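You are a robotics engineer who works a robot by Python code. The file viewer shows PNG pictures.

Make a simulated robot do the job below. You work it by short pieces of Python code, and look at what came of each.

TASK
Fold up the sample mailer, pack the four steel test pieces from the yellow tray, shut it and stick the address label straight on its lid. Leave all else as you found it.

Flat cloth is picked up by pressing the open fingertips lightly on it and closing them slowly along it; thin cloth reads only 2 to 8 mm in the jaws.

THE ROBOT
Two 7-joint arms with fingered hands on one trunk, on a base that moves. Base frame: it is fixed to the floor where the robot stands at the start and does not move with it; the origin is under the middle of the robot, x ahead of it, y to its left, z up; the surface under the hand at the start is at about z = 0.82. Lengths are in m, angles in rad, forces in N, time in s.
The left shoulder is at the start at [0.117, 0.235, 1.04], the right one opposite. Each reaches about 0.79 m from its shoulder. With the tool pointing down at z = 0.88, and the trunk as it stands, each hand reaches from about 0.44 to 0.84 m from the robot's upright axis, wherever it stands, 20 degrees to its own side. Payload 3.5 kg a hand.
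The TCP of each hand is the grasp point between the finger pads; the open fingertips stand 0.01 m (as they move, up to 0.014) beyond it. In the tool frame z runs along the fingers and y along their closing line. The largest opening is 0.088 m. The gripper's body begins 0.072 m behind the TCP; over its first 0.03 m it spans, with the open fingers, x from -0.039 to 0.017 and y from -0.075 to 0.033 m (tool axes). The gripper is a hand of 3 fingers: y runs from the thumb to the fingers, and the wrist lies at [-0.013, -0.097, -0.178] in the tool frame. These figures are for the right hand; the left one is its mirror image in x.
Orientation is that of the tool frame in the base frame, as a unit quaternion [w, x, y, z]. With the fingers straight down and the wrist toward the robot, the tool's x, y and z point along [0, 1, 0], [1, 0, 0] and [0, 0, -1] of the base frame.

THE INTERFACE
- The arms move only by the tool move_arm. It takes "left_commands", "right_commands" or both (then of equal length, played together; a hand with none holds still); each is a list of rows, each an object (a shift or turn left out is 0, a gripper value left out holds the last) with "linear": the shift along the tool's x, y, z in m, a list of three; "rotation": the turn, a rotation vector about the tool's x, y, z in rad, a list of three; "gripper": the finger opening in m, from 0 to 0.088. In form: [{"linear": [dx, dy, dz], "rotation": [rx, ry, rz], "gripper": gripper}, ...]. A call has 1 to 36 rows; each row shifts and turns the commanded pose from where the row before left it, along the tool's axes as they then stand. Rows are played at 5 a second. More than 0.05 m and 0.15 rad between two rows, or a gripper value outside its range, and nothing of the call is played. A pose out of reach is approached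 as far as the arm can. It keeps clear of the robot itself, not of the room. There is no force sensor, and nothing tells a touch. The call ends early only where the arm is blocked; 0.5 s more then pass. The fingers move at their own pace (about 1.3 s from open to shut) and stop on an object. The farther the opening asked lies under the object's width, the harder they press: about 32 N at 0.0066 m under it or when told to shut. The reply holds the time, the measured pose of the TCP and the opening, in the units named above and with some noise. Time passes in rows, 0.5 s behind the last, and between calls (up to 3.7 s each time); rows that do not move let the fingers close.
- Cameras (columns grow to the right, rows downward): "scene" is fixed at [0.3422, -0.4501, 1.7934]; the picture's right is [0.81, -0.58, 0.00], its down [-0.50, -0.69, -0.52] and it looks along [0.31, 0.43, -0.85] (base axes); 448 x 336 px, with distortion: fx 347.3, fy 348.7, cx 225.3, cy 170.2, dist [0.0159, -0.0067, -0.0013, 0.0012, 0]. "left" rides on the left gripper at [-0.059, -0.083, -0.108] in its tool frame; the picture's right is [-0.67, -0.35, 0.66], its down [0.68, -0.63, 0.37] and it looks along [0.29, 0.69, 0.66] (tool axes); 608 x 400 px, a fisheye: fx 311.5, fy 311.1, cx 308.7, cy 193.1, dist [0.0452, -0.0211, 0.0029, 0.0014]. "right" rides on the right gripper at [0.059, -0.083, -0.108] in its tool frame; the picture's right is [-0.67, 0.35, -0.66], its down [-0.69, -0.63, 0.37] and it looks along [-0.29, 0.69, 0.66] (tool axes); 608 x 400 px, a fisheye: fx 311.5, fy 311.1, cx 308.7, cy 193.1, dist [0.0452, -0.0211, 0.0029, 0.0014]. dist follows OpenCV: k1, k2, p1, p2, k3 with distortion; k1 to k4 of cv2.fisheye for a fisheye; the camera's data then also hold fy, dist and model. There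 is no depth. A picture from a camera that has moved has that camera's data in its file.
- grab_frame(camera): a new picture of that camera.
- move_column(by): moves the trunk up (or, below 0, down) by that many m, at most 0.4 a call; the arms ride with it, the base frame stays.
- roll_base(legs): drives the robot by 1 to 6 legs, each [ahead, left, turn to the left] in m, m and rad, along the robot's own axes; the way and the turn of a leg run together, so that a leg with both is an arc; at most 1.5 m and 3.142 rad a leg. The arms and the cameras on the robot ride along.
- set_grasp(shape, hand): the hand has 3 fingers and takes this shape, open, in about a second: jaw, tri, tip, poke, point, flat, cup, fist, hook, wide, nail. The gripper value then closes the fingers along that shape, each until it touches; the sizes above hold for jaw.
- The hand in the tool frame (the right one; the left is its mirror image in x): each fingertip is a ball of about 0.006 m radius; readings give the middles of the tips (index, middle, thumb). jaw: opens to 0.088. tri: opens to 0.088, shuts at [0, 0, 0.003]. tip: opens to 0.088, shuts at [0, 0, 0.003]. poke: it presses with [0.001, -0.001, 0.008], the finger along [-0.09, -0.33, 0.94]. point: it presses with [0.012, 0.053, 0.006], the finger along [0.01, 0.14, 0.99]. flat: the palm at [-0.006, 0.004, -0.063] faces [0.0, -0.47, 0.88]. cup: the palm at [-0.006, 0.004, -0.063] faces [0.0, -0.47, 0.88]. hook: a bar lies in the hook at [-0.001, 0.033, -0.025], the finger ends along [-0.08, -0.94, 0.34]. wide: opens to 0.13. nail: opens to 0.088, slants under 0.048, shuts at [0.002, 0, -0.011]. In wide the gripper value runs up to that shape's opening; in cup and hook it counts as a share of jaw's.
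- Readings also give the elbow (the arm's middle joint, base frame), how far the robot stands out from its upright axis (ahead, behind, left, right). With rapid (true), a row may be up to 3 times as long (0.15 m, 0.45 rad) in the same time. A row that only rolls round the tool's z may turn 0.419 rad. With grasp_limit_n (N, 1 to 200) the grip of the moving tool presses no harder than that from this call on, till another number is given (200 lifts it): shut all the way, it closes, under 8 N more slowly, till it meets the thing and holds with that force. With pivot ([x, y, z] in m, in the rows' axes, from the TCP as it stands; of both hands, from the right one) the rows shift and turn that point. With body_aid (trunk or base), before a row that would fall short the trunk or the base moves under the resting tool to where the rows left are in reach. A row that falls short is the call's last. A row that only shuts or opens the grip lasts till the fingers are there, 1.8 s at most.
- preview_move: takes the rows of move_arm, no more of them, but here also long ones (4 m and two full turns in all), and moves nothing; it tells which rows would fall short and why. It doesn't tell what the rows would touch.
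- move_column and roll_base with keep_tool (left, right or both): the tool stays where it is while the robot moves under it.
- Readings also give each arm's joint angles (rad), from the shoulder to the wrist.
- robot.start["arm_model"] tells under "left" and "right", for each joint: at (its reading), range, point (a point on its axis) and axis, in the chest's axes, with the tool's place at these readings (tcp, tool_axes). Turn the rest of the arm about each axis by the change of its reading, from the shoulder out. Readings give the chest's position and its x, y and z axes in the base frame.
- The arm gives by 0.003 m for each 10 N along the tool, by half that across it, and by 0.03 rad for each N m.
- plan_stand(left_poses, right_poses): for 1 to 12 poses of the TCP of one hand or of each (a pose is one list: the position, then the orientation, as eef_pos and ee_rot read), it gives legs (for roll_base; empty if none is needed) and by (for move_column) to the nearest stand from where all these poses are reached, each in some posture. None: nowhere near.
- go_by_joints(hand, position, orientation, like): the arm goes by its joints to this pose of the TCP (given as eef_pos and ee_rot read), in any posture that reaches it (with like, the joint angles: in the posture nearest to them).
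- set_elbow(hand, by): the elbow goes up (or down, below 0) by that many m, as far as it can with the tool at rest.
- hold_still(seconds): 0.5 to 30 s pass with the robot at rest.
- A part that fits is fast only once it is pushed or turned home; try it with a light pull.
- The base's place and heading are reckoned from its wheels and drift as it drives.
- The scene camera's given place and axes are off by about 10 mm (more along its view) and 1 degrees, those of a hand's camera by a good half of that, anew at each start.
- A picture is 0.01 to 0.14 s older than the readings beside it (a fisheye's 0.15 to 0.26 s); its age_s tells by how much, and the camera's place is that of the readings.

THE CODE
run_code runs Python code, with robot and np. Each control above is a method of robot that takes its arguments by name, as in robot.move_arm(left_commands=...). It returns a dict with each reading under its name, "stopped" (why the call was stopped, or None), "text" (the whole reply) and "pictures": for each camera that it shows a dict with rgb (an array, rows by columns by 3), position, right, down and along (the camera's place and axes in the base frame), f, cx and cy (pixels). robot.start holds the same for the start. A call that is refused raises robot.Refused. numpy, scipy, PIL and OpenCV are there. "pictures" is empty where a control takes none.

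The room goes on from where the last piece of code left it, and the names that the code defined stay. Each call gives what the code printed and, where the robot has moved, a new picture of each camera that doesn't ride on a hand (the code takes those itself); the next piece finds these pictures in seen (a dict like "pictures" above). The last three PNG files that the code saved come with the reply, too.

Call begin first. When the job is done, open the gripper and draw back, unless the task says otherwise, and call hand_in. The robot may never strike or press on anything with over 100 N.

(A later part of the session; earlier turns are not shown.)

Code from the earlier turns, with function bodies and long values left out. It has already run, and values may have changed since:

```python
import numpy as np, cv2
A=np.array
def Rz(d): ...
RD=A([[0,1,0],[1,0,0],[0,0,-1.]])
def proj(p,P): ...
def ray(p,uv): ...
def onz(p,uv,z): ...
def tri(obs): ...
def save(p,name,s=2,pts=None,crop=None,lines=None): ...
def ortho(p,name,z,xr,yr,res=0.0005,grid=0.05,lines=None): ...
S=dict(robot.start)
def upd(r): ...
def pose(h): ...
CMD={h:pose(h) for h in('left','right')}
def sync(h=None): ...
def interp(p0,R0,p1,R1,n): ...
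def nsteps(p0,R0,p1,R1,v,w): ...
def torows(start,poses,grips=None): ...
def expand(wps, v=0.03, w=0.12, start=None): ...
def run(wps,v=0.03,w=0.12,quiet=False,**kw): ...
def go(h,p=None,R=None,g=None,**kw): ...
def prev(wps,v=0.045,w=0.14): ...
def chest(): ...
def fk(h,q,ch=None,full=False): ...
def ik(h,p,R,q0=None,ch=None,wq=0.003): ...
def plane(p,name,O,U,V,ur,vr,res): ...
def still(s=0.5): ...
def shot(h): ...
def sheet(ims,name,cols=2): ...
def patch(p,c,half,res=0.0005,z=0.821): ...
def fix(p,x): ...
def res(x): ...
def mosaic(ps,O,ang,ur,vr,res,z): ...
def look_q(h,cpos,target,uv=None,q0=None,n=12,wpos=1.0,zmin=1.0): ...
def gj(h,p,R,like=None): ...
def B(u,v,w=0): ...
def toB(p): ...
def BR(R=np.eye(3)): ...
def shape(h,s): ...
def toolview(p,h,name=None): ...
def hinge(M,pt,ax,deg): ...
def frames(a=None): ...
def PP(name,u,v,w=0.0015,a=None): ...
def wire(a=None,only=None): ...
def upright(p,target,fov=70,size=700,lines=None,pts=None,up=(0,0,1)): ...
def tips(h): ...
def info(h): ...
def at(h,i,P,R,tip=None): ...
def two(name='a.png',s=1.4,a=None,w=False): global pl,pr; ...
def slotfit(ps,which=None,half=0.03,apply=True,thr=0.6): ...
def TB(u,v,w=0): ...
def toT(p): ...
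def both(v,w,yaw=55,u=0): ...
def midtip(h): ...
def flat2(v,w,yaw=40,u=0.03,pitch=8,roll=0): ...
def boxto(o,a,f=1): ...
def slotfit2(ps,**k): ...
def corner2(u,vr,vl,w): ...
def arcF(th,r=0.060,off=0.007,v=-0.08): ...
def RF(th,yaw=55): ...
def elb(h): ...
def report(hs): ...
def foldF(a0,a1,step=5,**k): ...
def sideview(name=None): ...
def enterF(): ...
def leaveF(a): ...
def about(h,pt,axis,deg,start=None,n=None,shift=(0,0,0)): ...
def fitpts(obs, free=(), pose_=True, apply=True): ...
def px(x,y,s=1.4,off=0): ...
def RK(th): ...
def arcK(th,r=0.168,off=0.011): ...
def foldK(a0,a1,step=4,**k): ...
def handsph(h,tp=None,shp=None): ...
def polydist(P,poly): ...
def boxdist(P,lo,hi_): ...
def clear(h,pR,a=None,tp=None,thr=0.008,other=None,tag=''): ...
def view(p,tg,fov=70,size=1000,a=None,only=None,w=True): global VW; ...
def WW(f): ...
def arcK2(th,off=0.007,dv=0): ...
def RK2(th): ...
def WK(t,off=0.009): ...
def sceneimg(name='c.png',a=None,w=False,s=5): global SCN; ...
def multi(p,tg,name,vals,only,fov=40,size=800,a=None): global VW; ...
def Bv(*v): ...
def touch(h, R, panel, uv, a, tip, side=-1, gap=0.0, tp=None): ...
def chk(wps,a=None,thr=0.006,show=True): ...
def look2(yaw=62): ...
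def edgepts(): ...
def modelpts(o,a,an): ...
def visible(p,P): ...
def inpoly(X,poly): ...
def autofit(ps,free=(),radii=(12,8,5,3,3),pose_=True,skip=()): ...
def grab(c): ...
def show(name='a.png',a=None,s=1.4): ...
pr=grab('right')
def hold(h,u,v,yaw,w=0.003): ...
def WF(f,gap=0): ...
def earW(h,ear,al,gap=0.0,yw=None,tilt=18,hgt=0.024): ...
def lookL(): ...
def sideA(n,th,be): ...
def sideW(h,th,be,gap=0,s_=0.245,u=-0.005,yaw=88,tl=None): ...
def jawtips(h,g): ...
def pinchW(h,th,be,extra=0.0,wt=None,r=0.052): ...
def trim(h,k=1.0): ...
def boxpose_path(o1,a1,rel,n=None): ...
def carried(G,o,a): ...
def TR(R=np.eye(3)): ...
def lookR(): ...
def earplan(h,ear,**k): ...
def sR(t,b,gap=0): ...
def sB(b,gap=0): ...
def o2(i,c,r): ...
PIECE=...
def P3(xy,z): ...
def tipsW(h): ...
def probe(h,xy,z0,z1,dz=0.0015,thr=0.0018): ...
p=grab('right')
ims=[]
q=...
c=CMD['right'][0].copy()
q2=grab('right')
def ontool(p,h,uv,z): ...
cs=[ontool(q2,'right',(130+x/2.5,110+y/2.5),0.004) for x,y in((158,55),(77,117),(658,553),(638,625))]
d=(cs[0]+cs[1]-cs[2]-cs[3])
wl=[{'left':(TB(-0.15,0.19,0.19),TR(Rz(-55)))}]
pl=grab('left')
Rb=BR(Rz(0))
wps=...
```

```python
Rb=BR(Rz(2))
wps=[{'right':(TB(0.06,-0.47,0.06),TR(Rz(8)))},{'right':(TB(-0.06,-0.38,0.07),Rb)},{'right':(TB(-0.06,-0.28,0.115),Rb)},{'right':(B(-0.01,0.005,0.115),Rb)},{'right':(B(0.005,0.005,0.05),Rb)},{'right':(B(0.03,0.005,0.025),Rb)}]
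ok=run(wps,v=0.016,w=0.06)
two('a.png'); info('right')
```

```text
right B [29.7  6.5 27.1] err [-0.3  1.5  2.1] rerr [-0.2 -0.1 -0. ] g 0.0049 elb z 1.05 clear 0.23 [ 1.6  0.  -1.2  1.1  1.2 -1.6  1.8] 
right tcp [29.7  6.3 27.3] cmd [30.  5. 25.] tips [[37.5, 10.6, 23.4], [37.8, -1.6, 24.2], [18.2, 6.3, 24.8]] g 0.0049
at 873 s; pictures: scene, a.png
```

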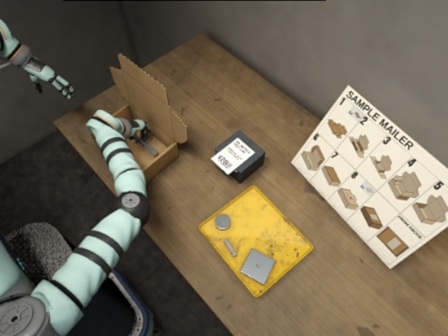

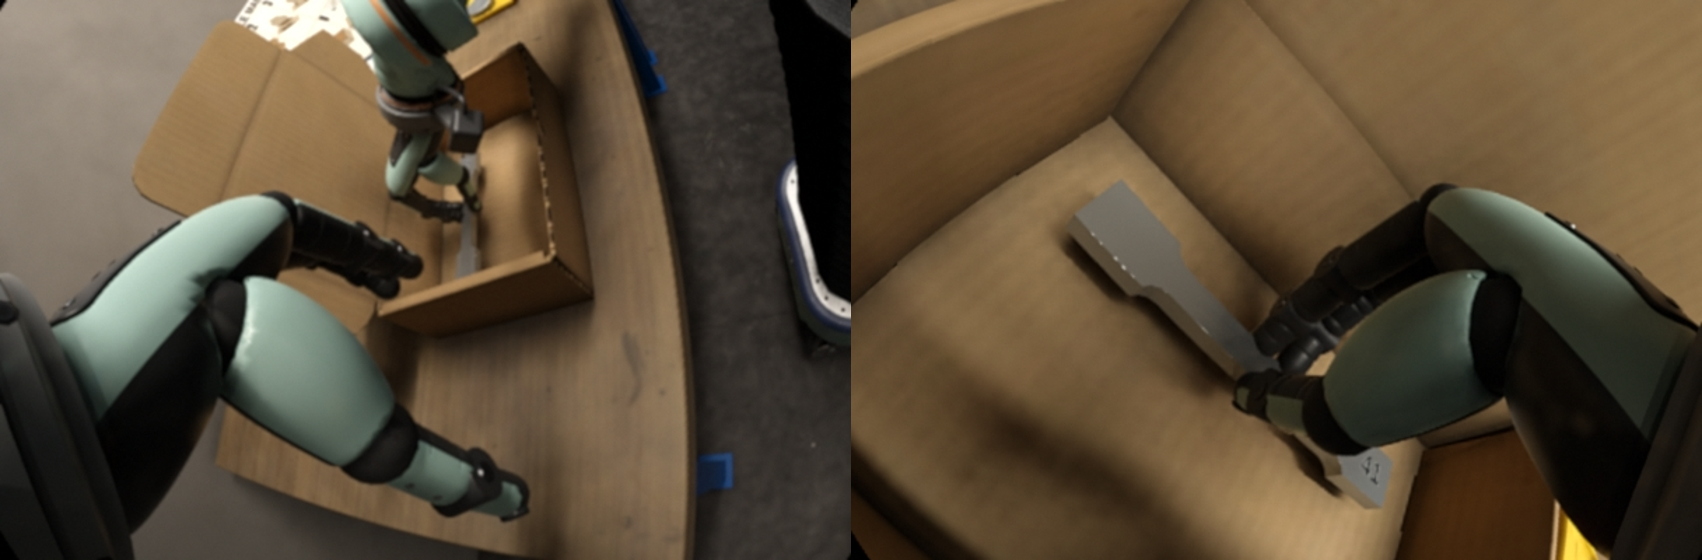

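```python
go('right',B(0.031,0.004,0.0105),None,v=0.005); still(0.5); info('right')
go('right',g=0.024); still(0.5)
run([{'right':(B(0.029,0.004,0.03),None)},{'right':(B(-0.01,0.0,0.06),None)}],v=0.015)
p=grab('right'); save(p,'a.png',s=2,lines=wire(only=['base']))
xy,yw=PIECE['plate']; R=Rz(yw)@RD
wps=[{'right':(B(-0.01,0,0.12),None)},{'right':(TB(-0.06,-0.28,0.12),None,0.088)},{'right':(P3(xy,0.92),R)},{'right':(P3(xy,0.86),R)}]
if 'every row' in prev(wps)['text']:
    run(wps); still(0.5); p=grab('right'); tp=tipsW('right'); print(tp)
    sq=[P3(xy,0.833)+Rz(yw)@A([a,b,0])*0.036 for a,b in((1,1),(1,-1),(-1,-1),(-1,1),(1,1))]
    save(p,'b.png',s=2,lines=[sq]+[[t,P3(t,0.83)] for t in tp])
    ortho(p,'c.png',0.833,(0.49,0.63),(-0.36,-0.2),res=0.0002,lines=[sq]+[[t+0.006*A([np.cos(a),np.sin(a),0]) for a in np.linspace(0,6.3,12)] for t in tp])
```

```text
right B [29.3  5.1 11.7] err [-1.7  1.1  1.2] rerr [-0.2 -0.1 -0.2] g 0.005 elb z 1.04 clear 0.22 [ 1.6  0.  -1.3  1.1  1.2 -1.6  1.8] 
right tcp [29.3  5.2 11.7] cmd [31.   4.  10.5] tips [[37.1, 10.0, 8.0], [37.8, -4.5, 8.3], [17.8, 5.3, 9.2]] g 0.005
right B [29.2  5.2 12.1] err [-1.8  1.2  1.6] rerr [-0.2 -0.1 -0.2] g 0.0241 elb z 1.04 clear 0.22 [ 1.6  0.  -1.3  1.1  1.2 -1.6  1.8] 
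right B [-11.1   1.   60.1] err [-1.1  1.   0.1] rerr [-0.2 -0.1 -0.2] g 0.0241 elb z 1.06 clear 0.23 [ 1.6  0.1 -1.2  1.3  1.3 -1.8  2. ] 
17 rows: every row is in reach
right fingertips at the last pose, as now bent (base frame): [[0.577, -0.271, 0.858], [0.583, -0.284, 0.859], [0.546, -0.292, 0.86]]
right B [ -27.5 -547.9   40.5] err [-1.1 -0.3  3. ] rerr [-0.   0.2 -0.2] g 0.0819 elb z 1.08 clear 0.32 [ 0.8  1.5 -0.6  1.7  1.7 -1.   0.4] 
[[ 0.6034 -0.2579  0.8598]
 [ 0.6122 -0.2702  0.8591]
 [ 0.5184 -0.307   0.8618]]
at 889 s; pictures: scene, a.png, b.png, c.png
```

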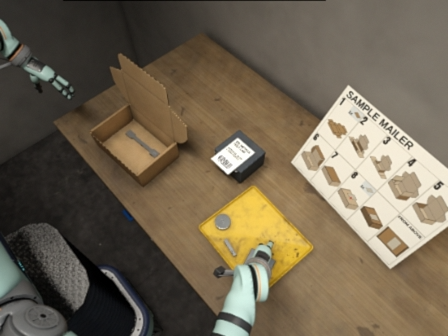

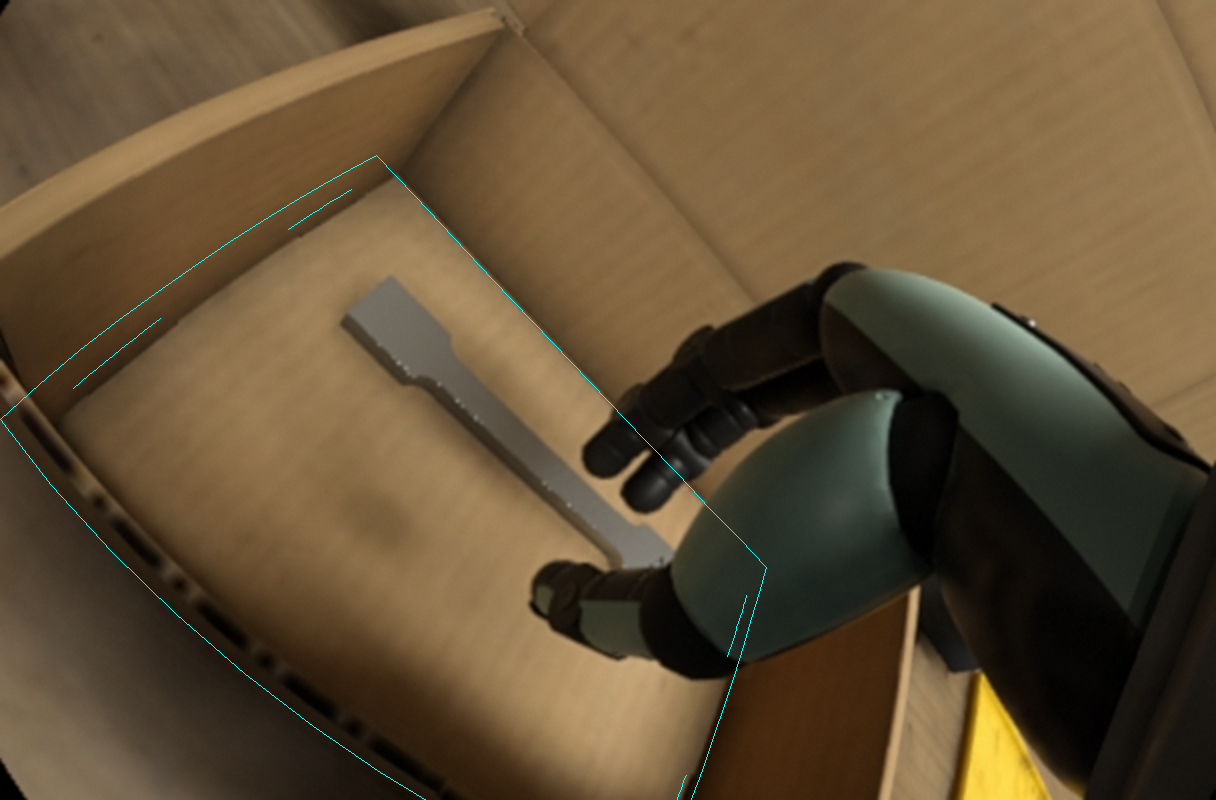

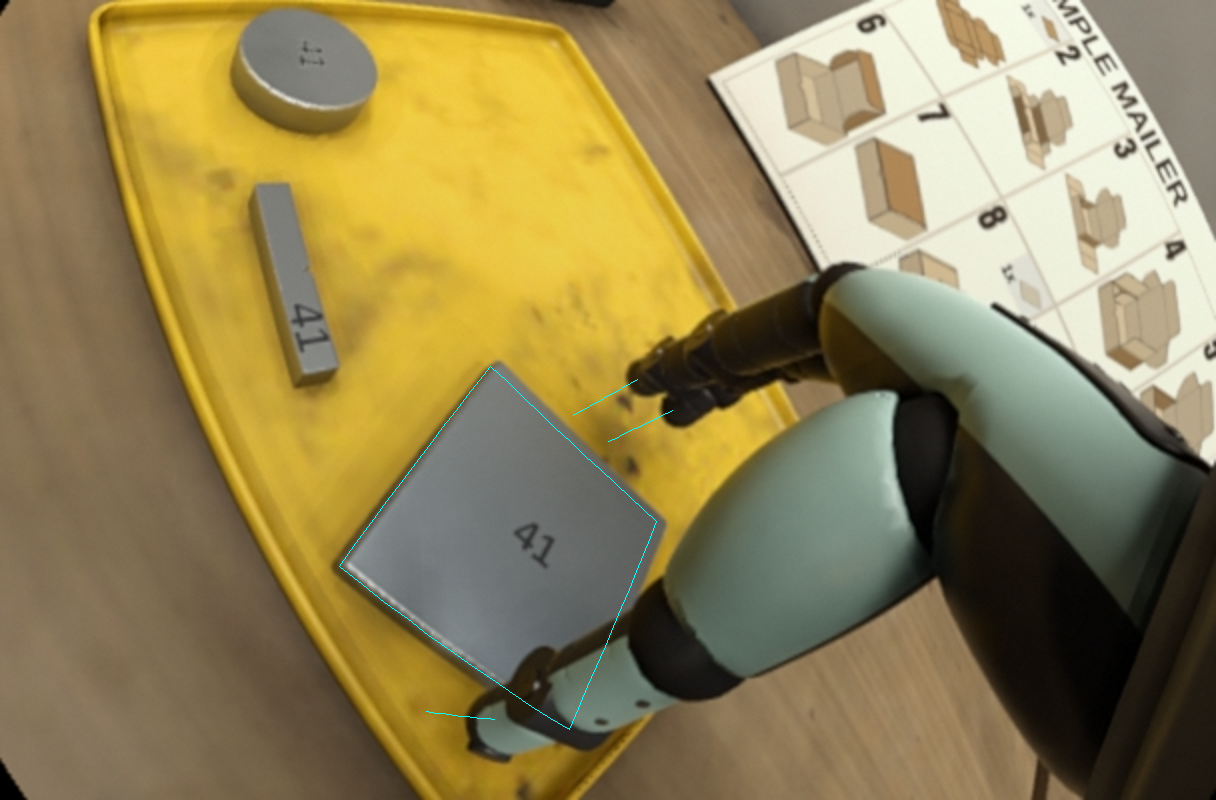

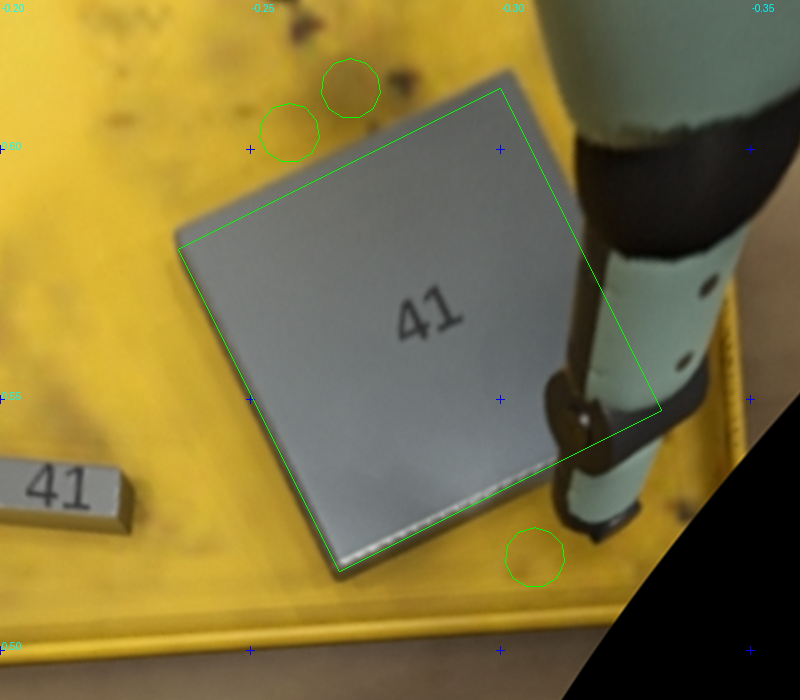

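```python
xy=PIECE['plate'][0]+0.003*A([np.cos(np.radians(yw)),np.sin(np.radians(yw))])
go('right',P3(xy,0.845),None,v=0.008); go('right',P3(xy,0.832),None,v=0.004); still(0.5); print(tipsW('right'))
if pose('right')[0][2]<0.8365:
    go('right',g=0.055,grasp_limit_n=28); still(0.8); print(S['right_gripper_width'],tipsW('right'))
    go('right',P3(xy,0.85),None,v=0.005); still(0.5); q=grab('right'); print(S['right_gripper_width'])
    still(2); q2=grab('right'); print(S['right_gripper_width'],tipsW('right'))
    sheet([save(x,None,s=1.4) for x in (q,q2)],'a.png')
```

```text
right B [ -24.1 -547.1   24.8] err [-0.6 -0.2  2.3] rerr [ 0.1  0.2 -0.4] g 0.0819 elb z 1.07 clear 0.31 [ 0.7  1.4 -0.7  1.7  1.7 -0.9  0.4] 
right B [ -24.6 -546.4   11.9] err [-1.1  0.5  2.4] rerr [ 0.1  0.1 -0.4] g 0.0819 elb z 1.06 clear 0.31 [ 0.7  1.4 -0.7  1.7  1.6 -0.9  0.4] 
[[ 0.6057 -0.2559  0.8314]
 [ 0.6145 -0.2681  0.8306]
 [ 0.5207 -0.305   0.8333]]
right B [ -25.2 -546.6   11.9] err [-1.7  0.3  2.4] rerr [-0.   0.2 -0.4] g 0.0714 elb z 1.06 clear 0.31 [ 0.7  1.4 -0.7  1.7  1.6 -0.9  0.4] 
0.0708 [[ 0.5993 -0.2613  0.8303]
 [ 0.6069 -0.2718  0.8313]
 [ 0.5295 -0.2996  0.8314]]
right B [ -25.1 -546.2   30. ] err [-1.6  0.7  2.5] rerr [-0.   0.2 -0.2] g 0.0708 elb z 1.07 clear 0.31 [ 0.8  1.4 -0.6  1.7  1.7 -0.9  0.4] 
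0.0708
0.0708 [[ 0.5989 -0.2608  0.8482]
 [ 0.6066 -0.2713  0.8492]
 [ 0.5293 -0.2993  0.8493]]
at 902 s; pictures: scene, a.png
```

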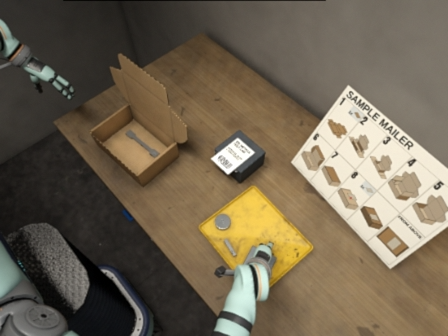

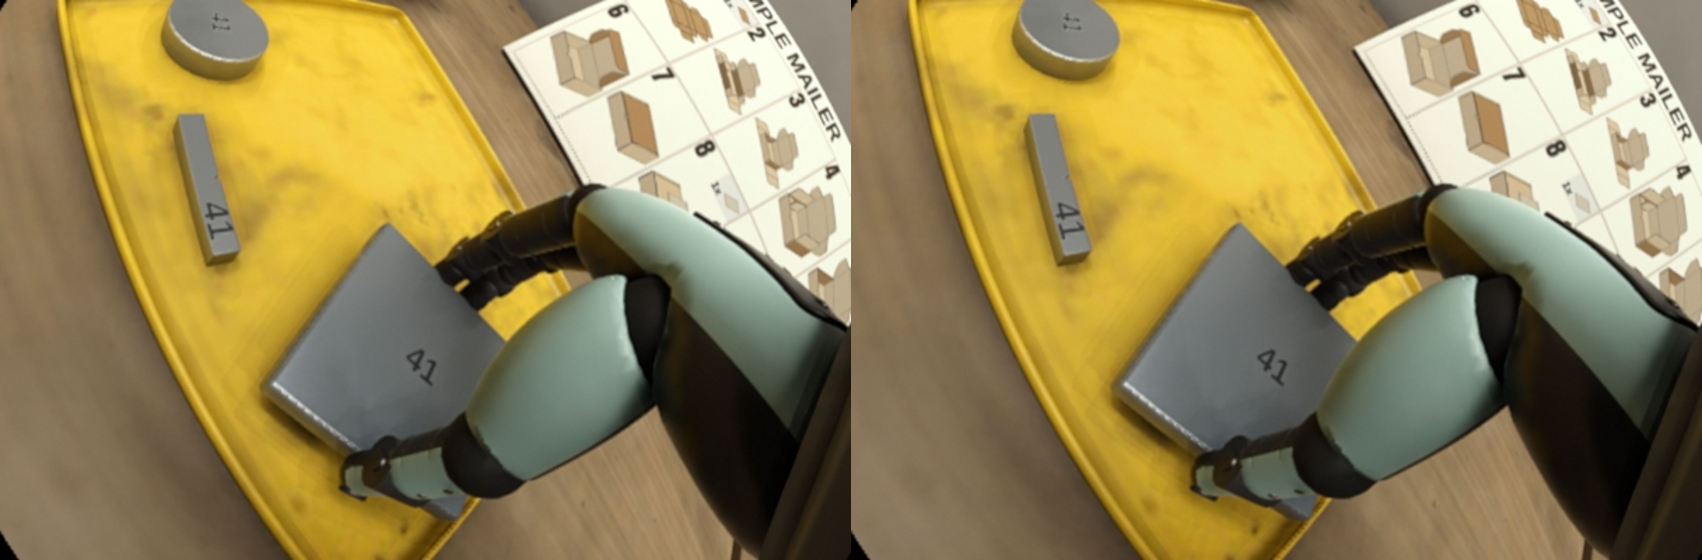

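```python
Rb=BR(Rz(90))
wps=[{'right':(P3(xy,0.89),None)},{'right':(TB(-0.06,-0.42,0.075),TR(Rz(50)))},{'right':(TB(-0.07,-0.26,0.115),TR(Rz(80)))},{'right':(B(-0.023,0.0,0.115),Rb)},{'right':(B(-0.023,0.0,0.03),Rb)}]
chk(wps+[{'right':(B(0.005,0,0.015),Rb)},{'right':(B(-0.003,0.043,0.015),Rb)}])
if 'every row' in prev(wps)['text']:
    run(wps,v=0.018,w=0.08); still(0.5); two('a.png'); info('right')
    plane(pr,'b.png',B(0,0,0.008),Bv(1,0,0),Bv(0,1,0),(-0.09,0.09),(-0.13,0.13),0.0003)
```

```text
chk {'r:idxtip-base': (2, 0.92), 'r:midtip-base': (3, 0.92), 'r:thbtip-base': (3, 0.92), 'r:idxtip-table': (5, 0.92), 'r:thbtip-table': (6, 0.92)}
17 rows: every row is in reach
right fingertips at the last pose, as now bent (base frame): [[0.437, 0.291, 0.85], [0.451, 0.295, 0.851], [0.459, 0.213, 0.851]]
right B [-24.   -1.3  30.9] err [-1.  -1.3  0.9] rerr [-0.1  0.1 -0.1] g 0.0685 elb z 1.01 clear 0.19 [ 1.5  0.2 -1.   1.1  1.9 -1.3 -0.2] 
right tcp [-24.1  -1.2  31.4] cmd [-23.   0.  30.] tips [[-28.8, 39.9, 28.6], [-14.1, 40.8, 28.7], [-24.9, -40.6, 28.5]] g 0.0684
at 916 s; pictures: scene, a.png, b.png
```

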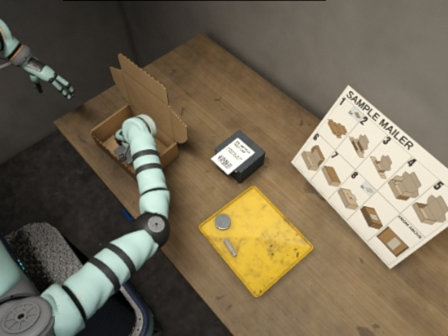

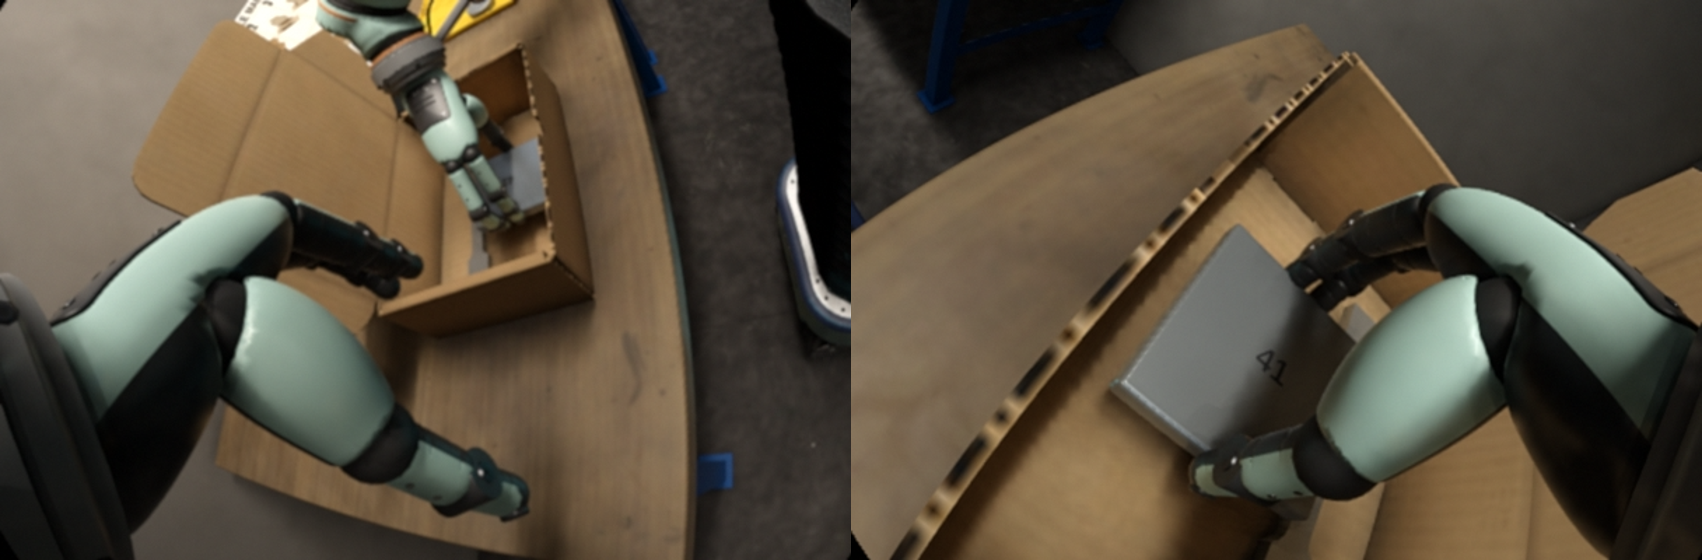

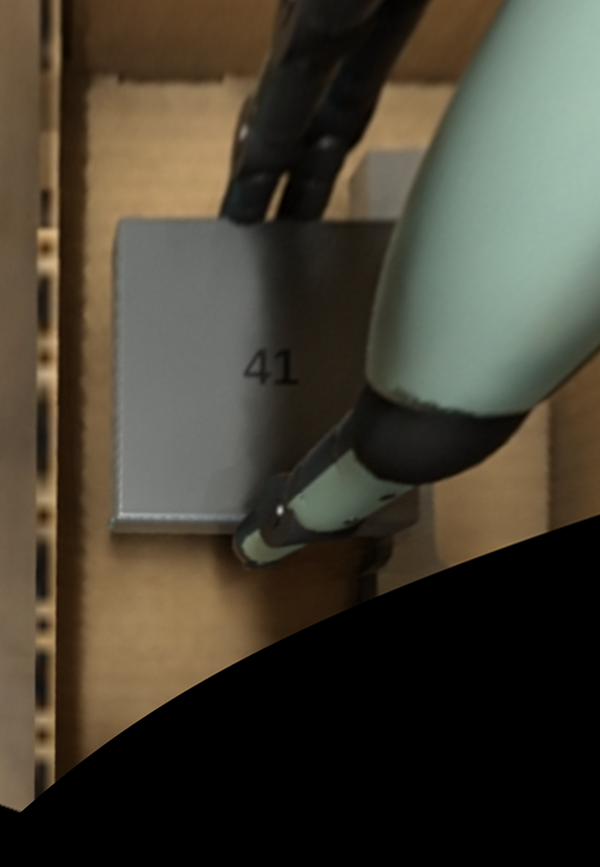

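```python
go('right',B(-0.023,0.0,0.0128),None,v=0.005)
go('right',B(0.008,0.0,0.0128),None,v=0.004)
run([{'right':(B(-0.003,0.0,0.013),None)},{'right':(B(-0.004,0.043,0.013),None)},{'right':(B(-0.004,0.043,0.010),None)}],v=0.007)
still(0.5); info('right')
go('right',g=0.085); still(0.5)
run([{'right':(B(-0.004,0.042,0.04),None)},{'right':(B(-0.01,0.0,0.11),None)}],v=0.015)
still(0.5); two('a.png')
plane(pr,'b.png',B(0,0,0.010),Bv(1,0,0),Bv(0,1,0),(-0.09,0.09),(-0.13,0.13),0.0003)
```

```text
right B [-24.3   0.3  14.4] err [-1.3  0.3  1.6] rerr [-0.1  0.1 -0.1] g 0.0684 elb z 1.01 clear 0.18 [ 1.4  0.2 -1.   1.1  1.8 -1.3 -0.2] 
right B [ 6.2  0.2 14.1] err [-1.8  0.2  1.3] rerr [-0.1  0.1 -0.1] g 0.0684 elb z 1.02 clear 0.19 [ 1.5  0.1 -0.9  0.9  1.9 -1.3 -0.4] 
right B [-3.7 43.3 13.1] err [0.3 0.3 3.1] rerr [-0.   0.1 -0.1] g 0.0684 elb z 1.03 clear 0.21 [ 1.6 -0.  -1.   0.7  1.9 -1.3 -0.4] 
right tcp [-3.5 43.4 13. ] cmd [-4. 43. 10.] tips [[-8.2, 84.5, 10.3], [6.5, 85.3, 10.4], [-3.9, 2.9, 10.8]] g 0.0684
right B [-4.8 44.1 11.4] err [-0.8  1.1  1.4] rerr [-0.1  0.1 -0.1] g 0.0803 elb z 1.03 clear 0.21 [ 1.6 -0.  -1.   0.7  1.9 -1.3 -0.4] 
right B [-11.6  -1.1 111.5] err [-1.6 -1.1  1.5] rerr [ 0.   0.  -0.1] g 0.0803 elb z 1.07 clear 0.25 [ 1.6  0.2 -1.   1.1  2.  -1.4 -0.2]
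at 931 s; pictures: scene, a.png, b.png
```

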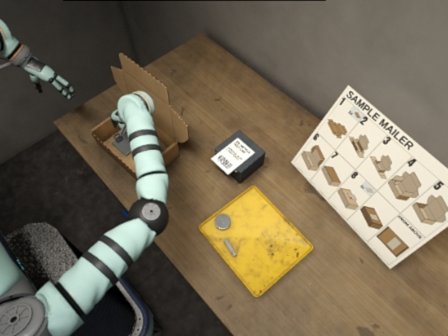

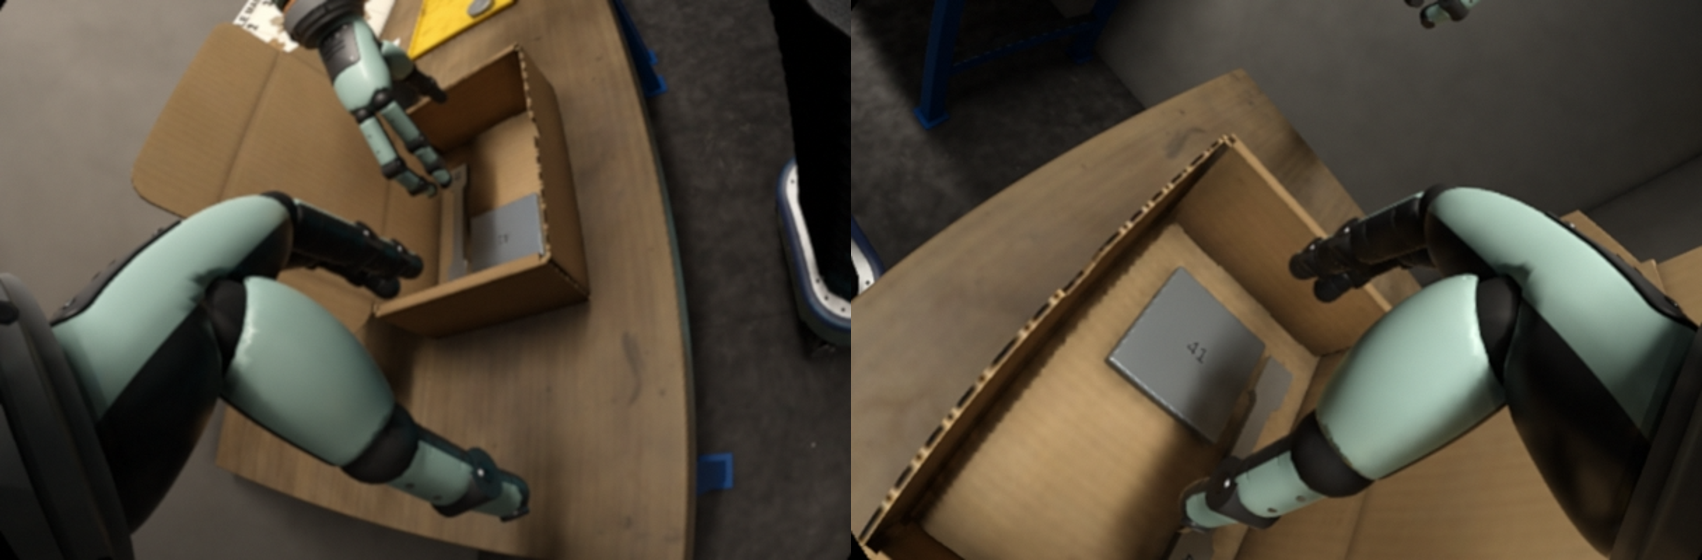

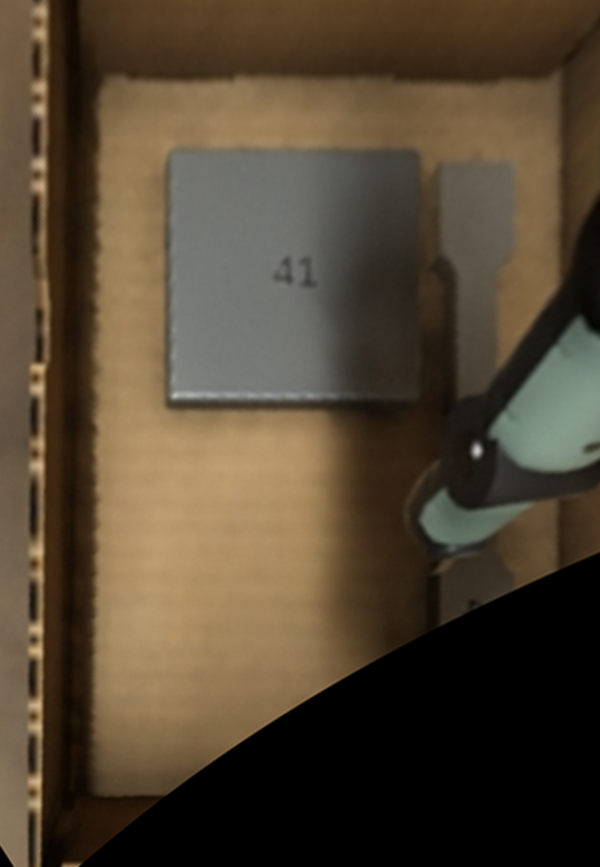

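```python
autofit([pl,pr],(),skip=('eFL','eKL','eFR','eKR'))
xy,yw=PIECE['bar']; xy=xy+A([0.002,0]); R=Rz(yw)@RD
wps=[{'right':(TB(-0.07,-0.26,0.12),TR(Rz(50)),0.026)},{'right':(P3(xy,0.91),R)},{'right':(P3(xy,0.856),R)}]
if 'every row' in prev(wps)['text']:
    run(wps); still(0.5); p=grab('right'); tp=tipsW('right'); print(tp)
    save(p,'a.png',s=2,lines=[[t,P3(t,0.83)] for t in tp])
    ortho(p,'b.png',0.835,(0.48,0.61),(-0.25,-0.08),res=0.0002,lines=[[t+0.006*A([np.cos(a),np.sin(a),0]) for a in np.linspace(0,6.3,12)] for t in tp])
```

```text
n [436, 200] med res 0.53 table [-0.0471 -0.0103] 4.6 {}
16 rows: every row is in reach
right fingertips at the last pose, as now bent (base frame): [[0.581, -0.197, 0.855], [0.582, -0.212, 0.855], [0.485, -0.195, 0.857]]
right B [ -36.7 -459.1   36.3] err [-0.8  0.2  2.8] rerr [-0.1  0.3  0.1] g 0.0262 elb z 1.09 clear 0.31 [ 1.1  1.4 -1.1  2.   1.2 -1.4  1.7] 
[[ 0.5524 -0.1956  0.8546]
 [ 0.5522 -0.2085  0.8556]
 [ 0.5146 -0.1961  0.8571]]
at 940 s; pictures: scene, a.png, b.png
```

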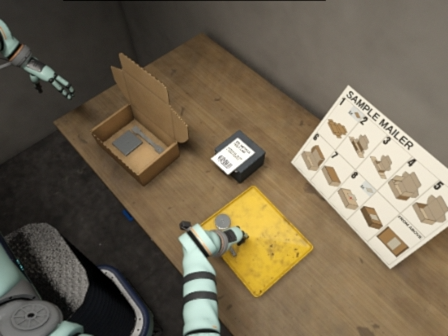

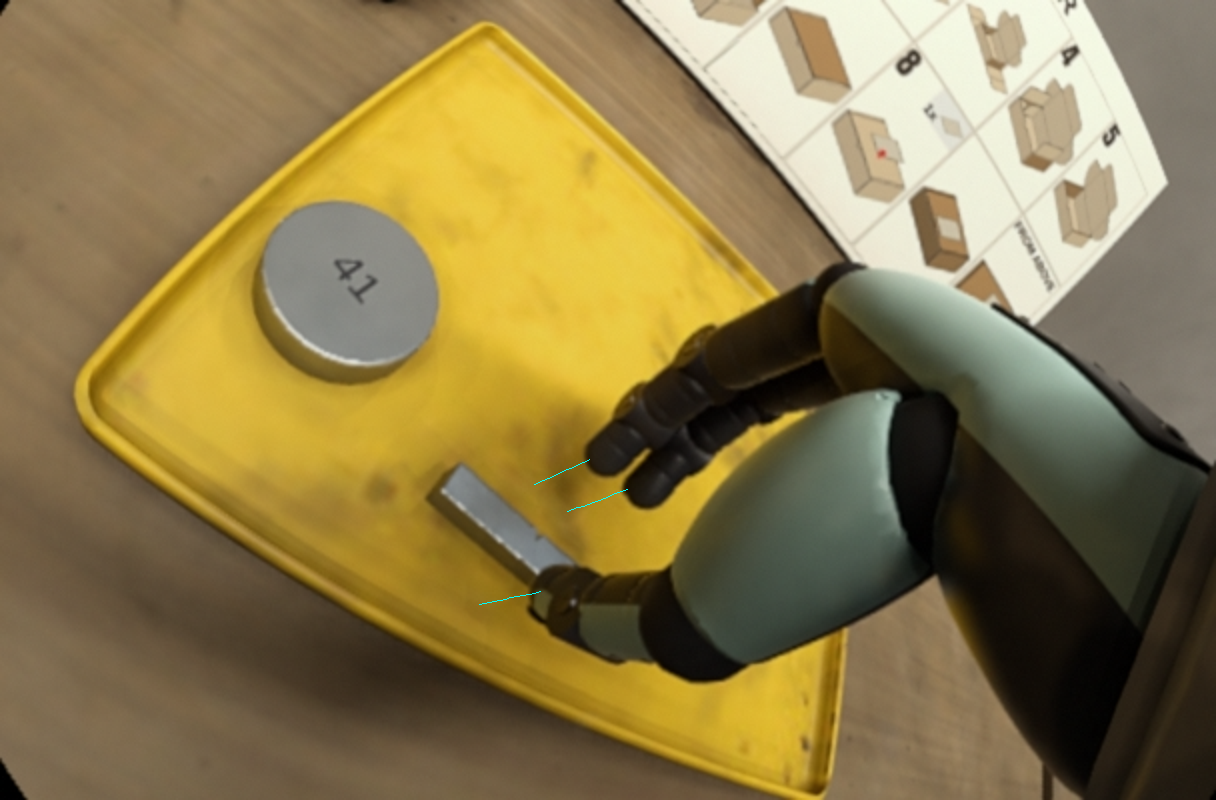

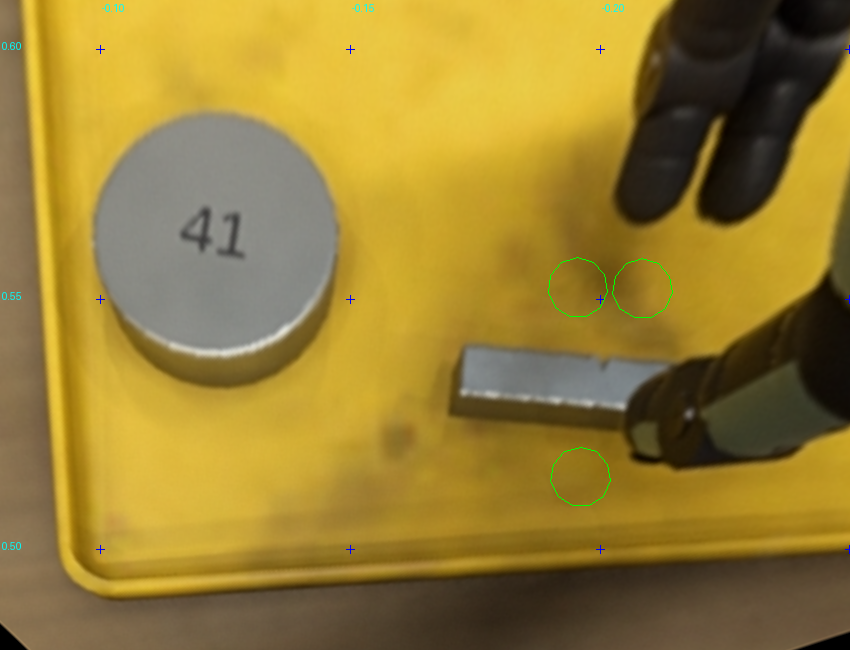

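```python
xy=xy+A([0.0005,-0.0005])
go('right',P3(xy,0.832),None,v=0.006); 
go('right',g=0.0,grasp_limit_n=12); still(0.6); print(S['right_gripper_width'])
go('right',P3(xy,0.855),None,v=0.006); still(0.5); q=grab('right'); print(S['right_gripper_width'])
still(1.5); q2=grab('right'); print(S['right_gripper_width'],tipsW('right'))
sheet([save(x,None,s=2.5,crop=(130,110,420,370)) for x in (q,q2)],'a.png')
```

```text
right B [ -37.1 -460.2   12.1] err [-1.6 -0.4  2.6] rerr [-0.1  0.3  0.1] g 0.0262 elb z 1.08 clear 0.29 [ 1.1  1.4 -1.1  2.   1.2 -1.3  1.7] 
right B [ -37.  -460.3   12.4] err [-1.5 -0.5  2.9] rerr [-0.1  0.3  0.1] g 0.0068 elb z 1.08 clear 0.29 [ 1.1  1.4 -1.1  2.   1.2 -1.3  1.7] 
0.0048
right B [ -36.9 -460.7   35.7] err [-1.4 -0.9  3.2] rerr [-0.2  0.3  0.1] g 0.0047 elb z 1.09 clear 0.31 [ 1.1  1.4 -1.1  2.   1.2 -1.4  1.7] 
0.0047
0.004 [[ 0.5422 -0.1903  0.8555]
 [ 0.542  -0.2077  0.8551]
 [ 0.5249 -0.1966  0.8561]]
at 950 s; pictures: scene, a.png
```

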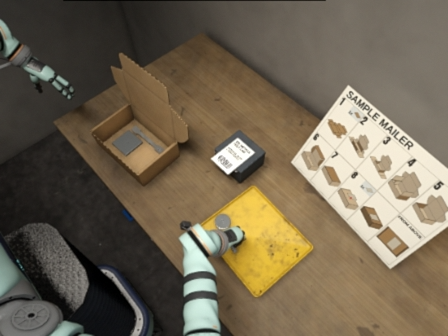

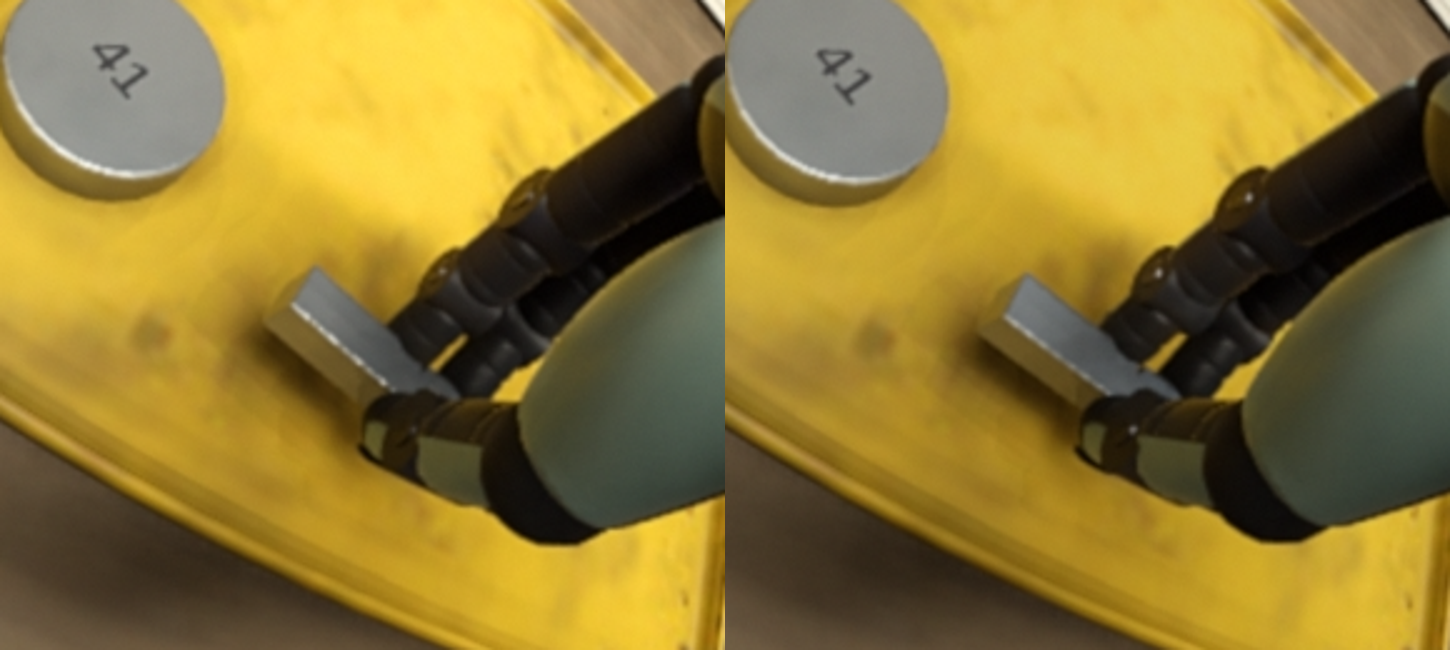

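```python
ims=[q2]
for k in range(2):
    run([{'right':(P3(xy+A([0.02,0.0]),0.862),Rz(15)@RD)},{'right':(P3(xy,0.855),R)}],v=0.015,w=0.08,quiet=True); still(1.0)
    ims.append(grab('right')); print(S['right_gripper_width'],np.round(A(S['right_fingertips']),4).tolist())
sheet([save(x,None,s=2.5,crop=(180,170,400,350)) for x in ims],'a.png',cols=3)
```

```text
0.0042 [[0.003, 0.0061, 0.0043], [-0.0091, 0.0063, 0.0035], [0.0002, -0.0118, 0.002]]
0.0043 [[0.0054, 0.005, 0.003], [-0.0099, 0.0056, 0.0028], [-0.0008, -0.0114, 0.0027]]
at 960 s; pictures: scene, a.png
```

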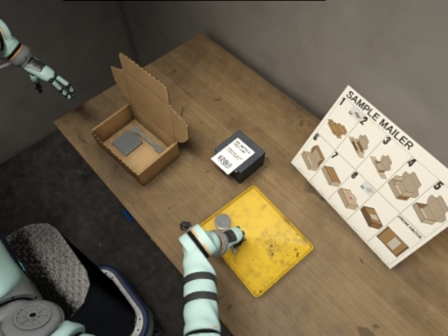

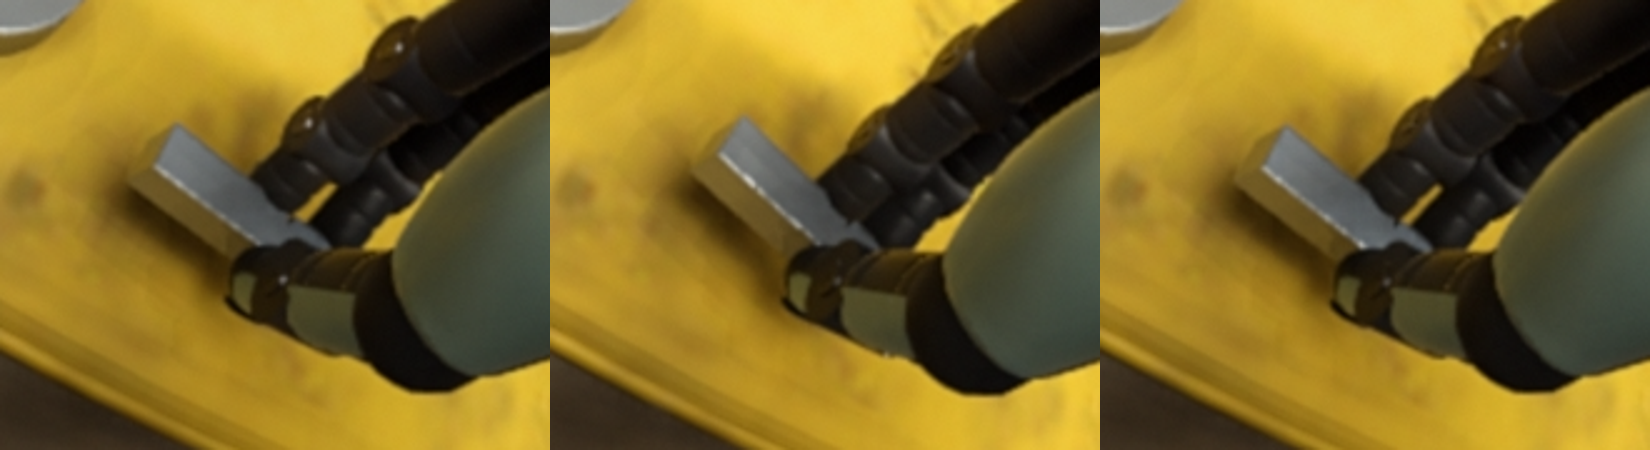

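```python
Rb=BR(Rz(90))
wps=[{'right':(P3(xy,0.885),None)},{'right':(TB(-0.07,-0.38,0.07),TR(Rz(25)))},{'right':(TB(-0.07,-0.24,0.11),TR(Rz(70)))},{'right':(B(-0.008,-0.012,0.11),Rb)},{'right':(B(-0.008,-0.012,0.025),Rb)}]
chk(wps)
if 'every row' in prev(wps)['text']:
    run(wps,v=0.022,w=0.1); still(0.5); two('a.png'); info('right')
```

```text
chk {}
19 rows: every row is in reach
right fingertips at the last pose, as now bent (base frame): [[0.465, 0.25, 0.846], [0.478, 0.253, 0.846], [0.472, 0.233, 0.848]]
right B [ -8.6 -12.4  27.8] err [-0.6 -0.4  2.8] rerr [ 0.   0.  -0.2] g 0.0043 elb z 1.03 clear 0.20 [ 1.5  0.2 -1.1  1.   2.  -1.3 -0.3] 
right tcp [ -8.7 -12.5  27.9] cmd [ -8. -12.  25.] tips [[-12.8, -8.3, 25.3], [0.4, -6.3, 25.8], [-8.8, -24.2, 25.1]] g 0.0043
at 972 s; pictures: scene, a.png
```

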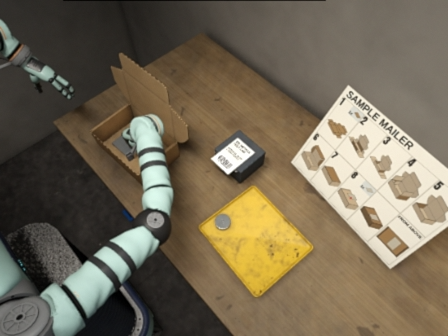

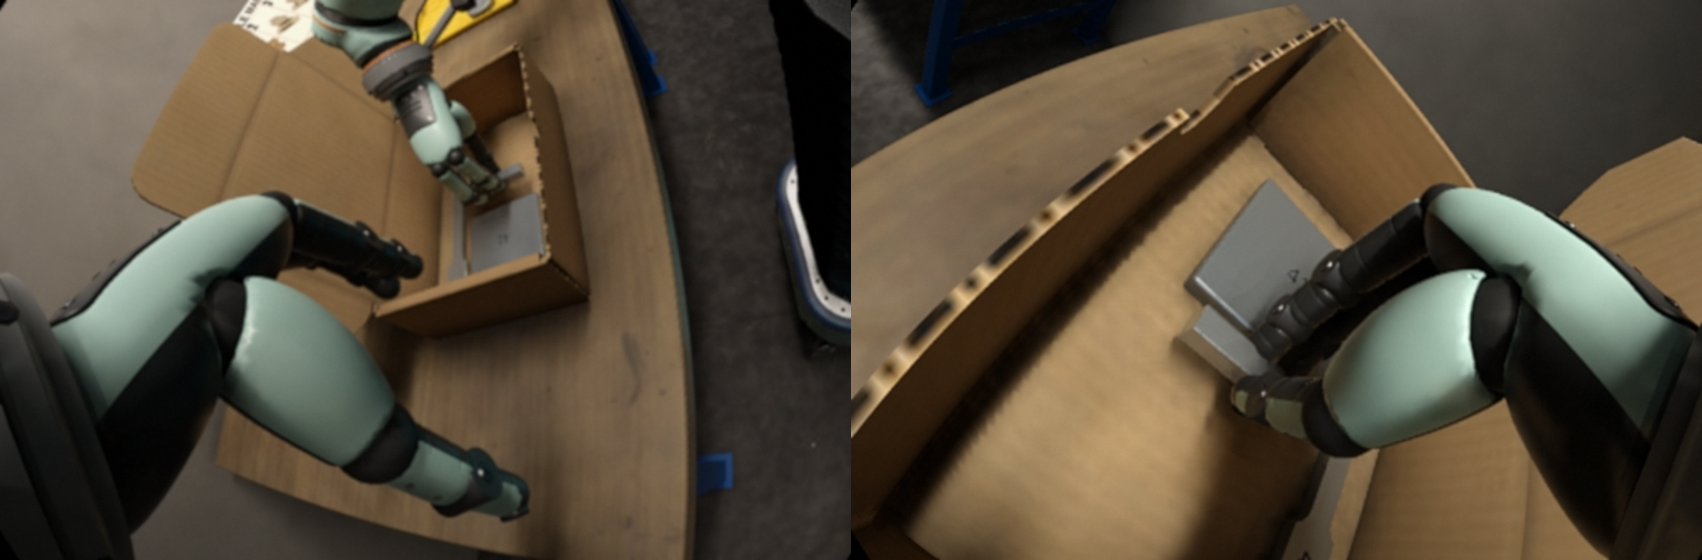

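```python
go('right',B(-0.008,-0.012,0.009),None,v=0.005); still(0.5); info('right')
go('right',g=0.018); still(0.5)
run([{'right':(B(-0.008,-0.012,0.04),None)},{'right':(B(-0.01,-0.03,0.11),None)}],v=0.015)
still(0.5); p=grab('right'); plane(p,'c.png',B(0,0,0.012),Bv(1,0,0),Bv(0,1,0),(-0.09,0.09),(-0.13,0.13),0.0003)
xy,yw=A([0.5605,-0.1235]),0; R=Rz(yw)@RD
wps=[{'right':(TB(-0.07,-0.26,0.12),TR(Rz(50)),0.066)},{'right':(P3(xy,0.92),R)},{'right':(P3(xy,0.862),R)}]
chk(wps)
if 'every row' in prev(wps)['text']:
    run(wps); still(0.5); p=grab('right'); tp=tipsW('right'); print(tp)
    save(p,'a.png',s=2,lines=[[t,P3(t,0.83)] for t in tp])
    ortho(p,'b.png',0.838,(0.50,0.62),(-0.19,-0.06),res=0.0002,lines=[[t+0.006*A([np.cos(a),np.sin(a),0]) for a in np.linspace(0,6.3,12)] for t in tp])
```

```text
right B [ -8.6 -12.9  12.8] err [-0.6 -0.9  3.8] rerr [ 0.1  0.  -0.2] g 0.0042 elb z 1.03 clear 0.20 [ 1.5  0.2 -1.1  1.   2.  -1.2 -0.4] 
right tcp [ -8.4 -12.8  12.7] cmd [ -8. -12.   9.] tips [[-12.5, -8.5, 10.1], [0.6, -6.6, 10.6], [-6.9, -24.7, 11.3]] g 0.0043
right B [ -8.6 -13.2  12.7] err [-0.6 -1.2  3.7] rerr [ 0.1  0.  -0.2] g 0.0208 elb z 1.03 clear 0.20 [ 1.5  0.2 -1.1  1.   2.  -1.2 -0.4] 
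right B [-11.  -29.6 112.9] err [-1.   0.4  2.9] rerr [ 0.   0.  -0.1] g 0.0196 elb z 1.08 clear 0.25 [ 1.6  0.3 -1.   1.2  2.1 -1.4 -0.2] 
chk {}
16 rows: every row is in reach
right fingertips at the last pose, as now bent (base frame): [[0.575, -0.119, 0.862], [0.575, -0.133, 0.862], [0.544, -0.124, 0.863]]
right B [   3.6 -391.    41.6] err [-0.7  0.5  2.1] rerr [-0.3 -0.2  0.2] g 0.0651 elb z 1.09 clear 0.28 [ 1.4  1.2 -1.2  1.9  1.3 -1.4  1.7] 
[[ 0.597  -0.1175  0.8601]
 [ 0.5969 -0.1318  0.862 ]
 [ 0.5184 -0.1233  0.8628]]
at 988 s; pictures: scene, c.png, a.png, b.png
```

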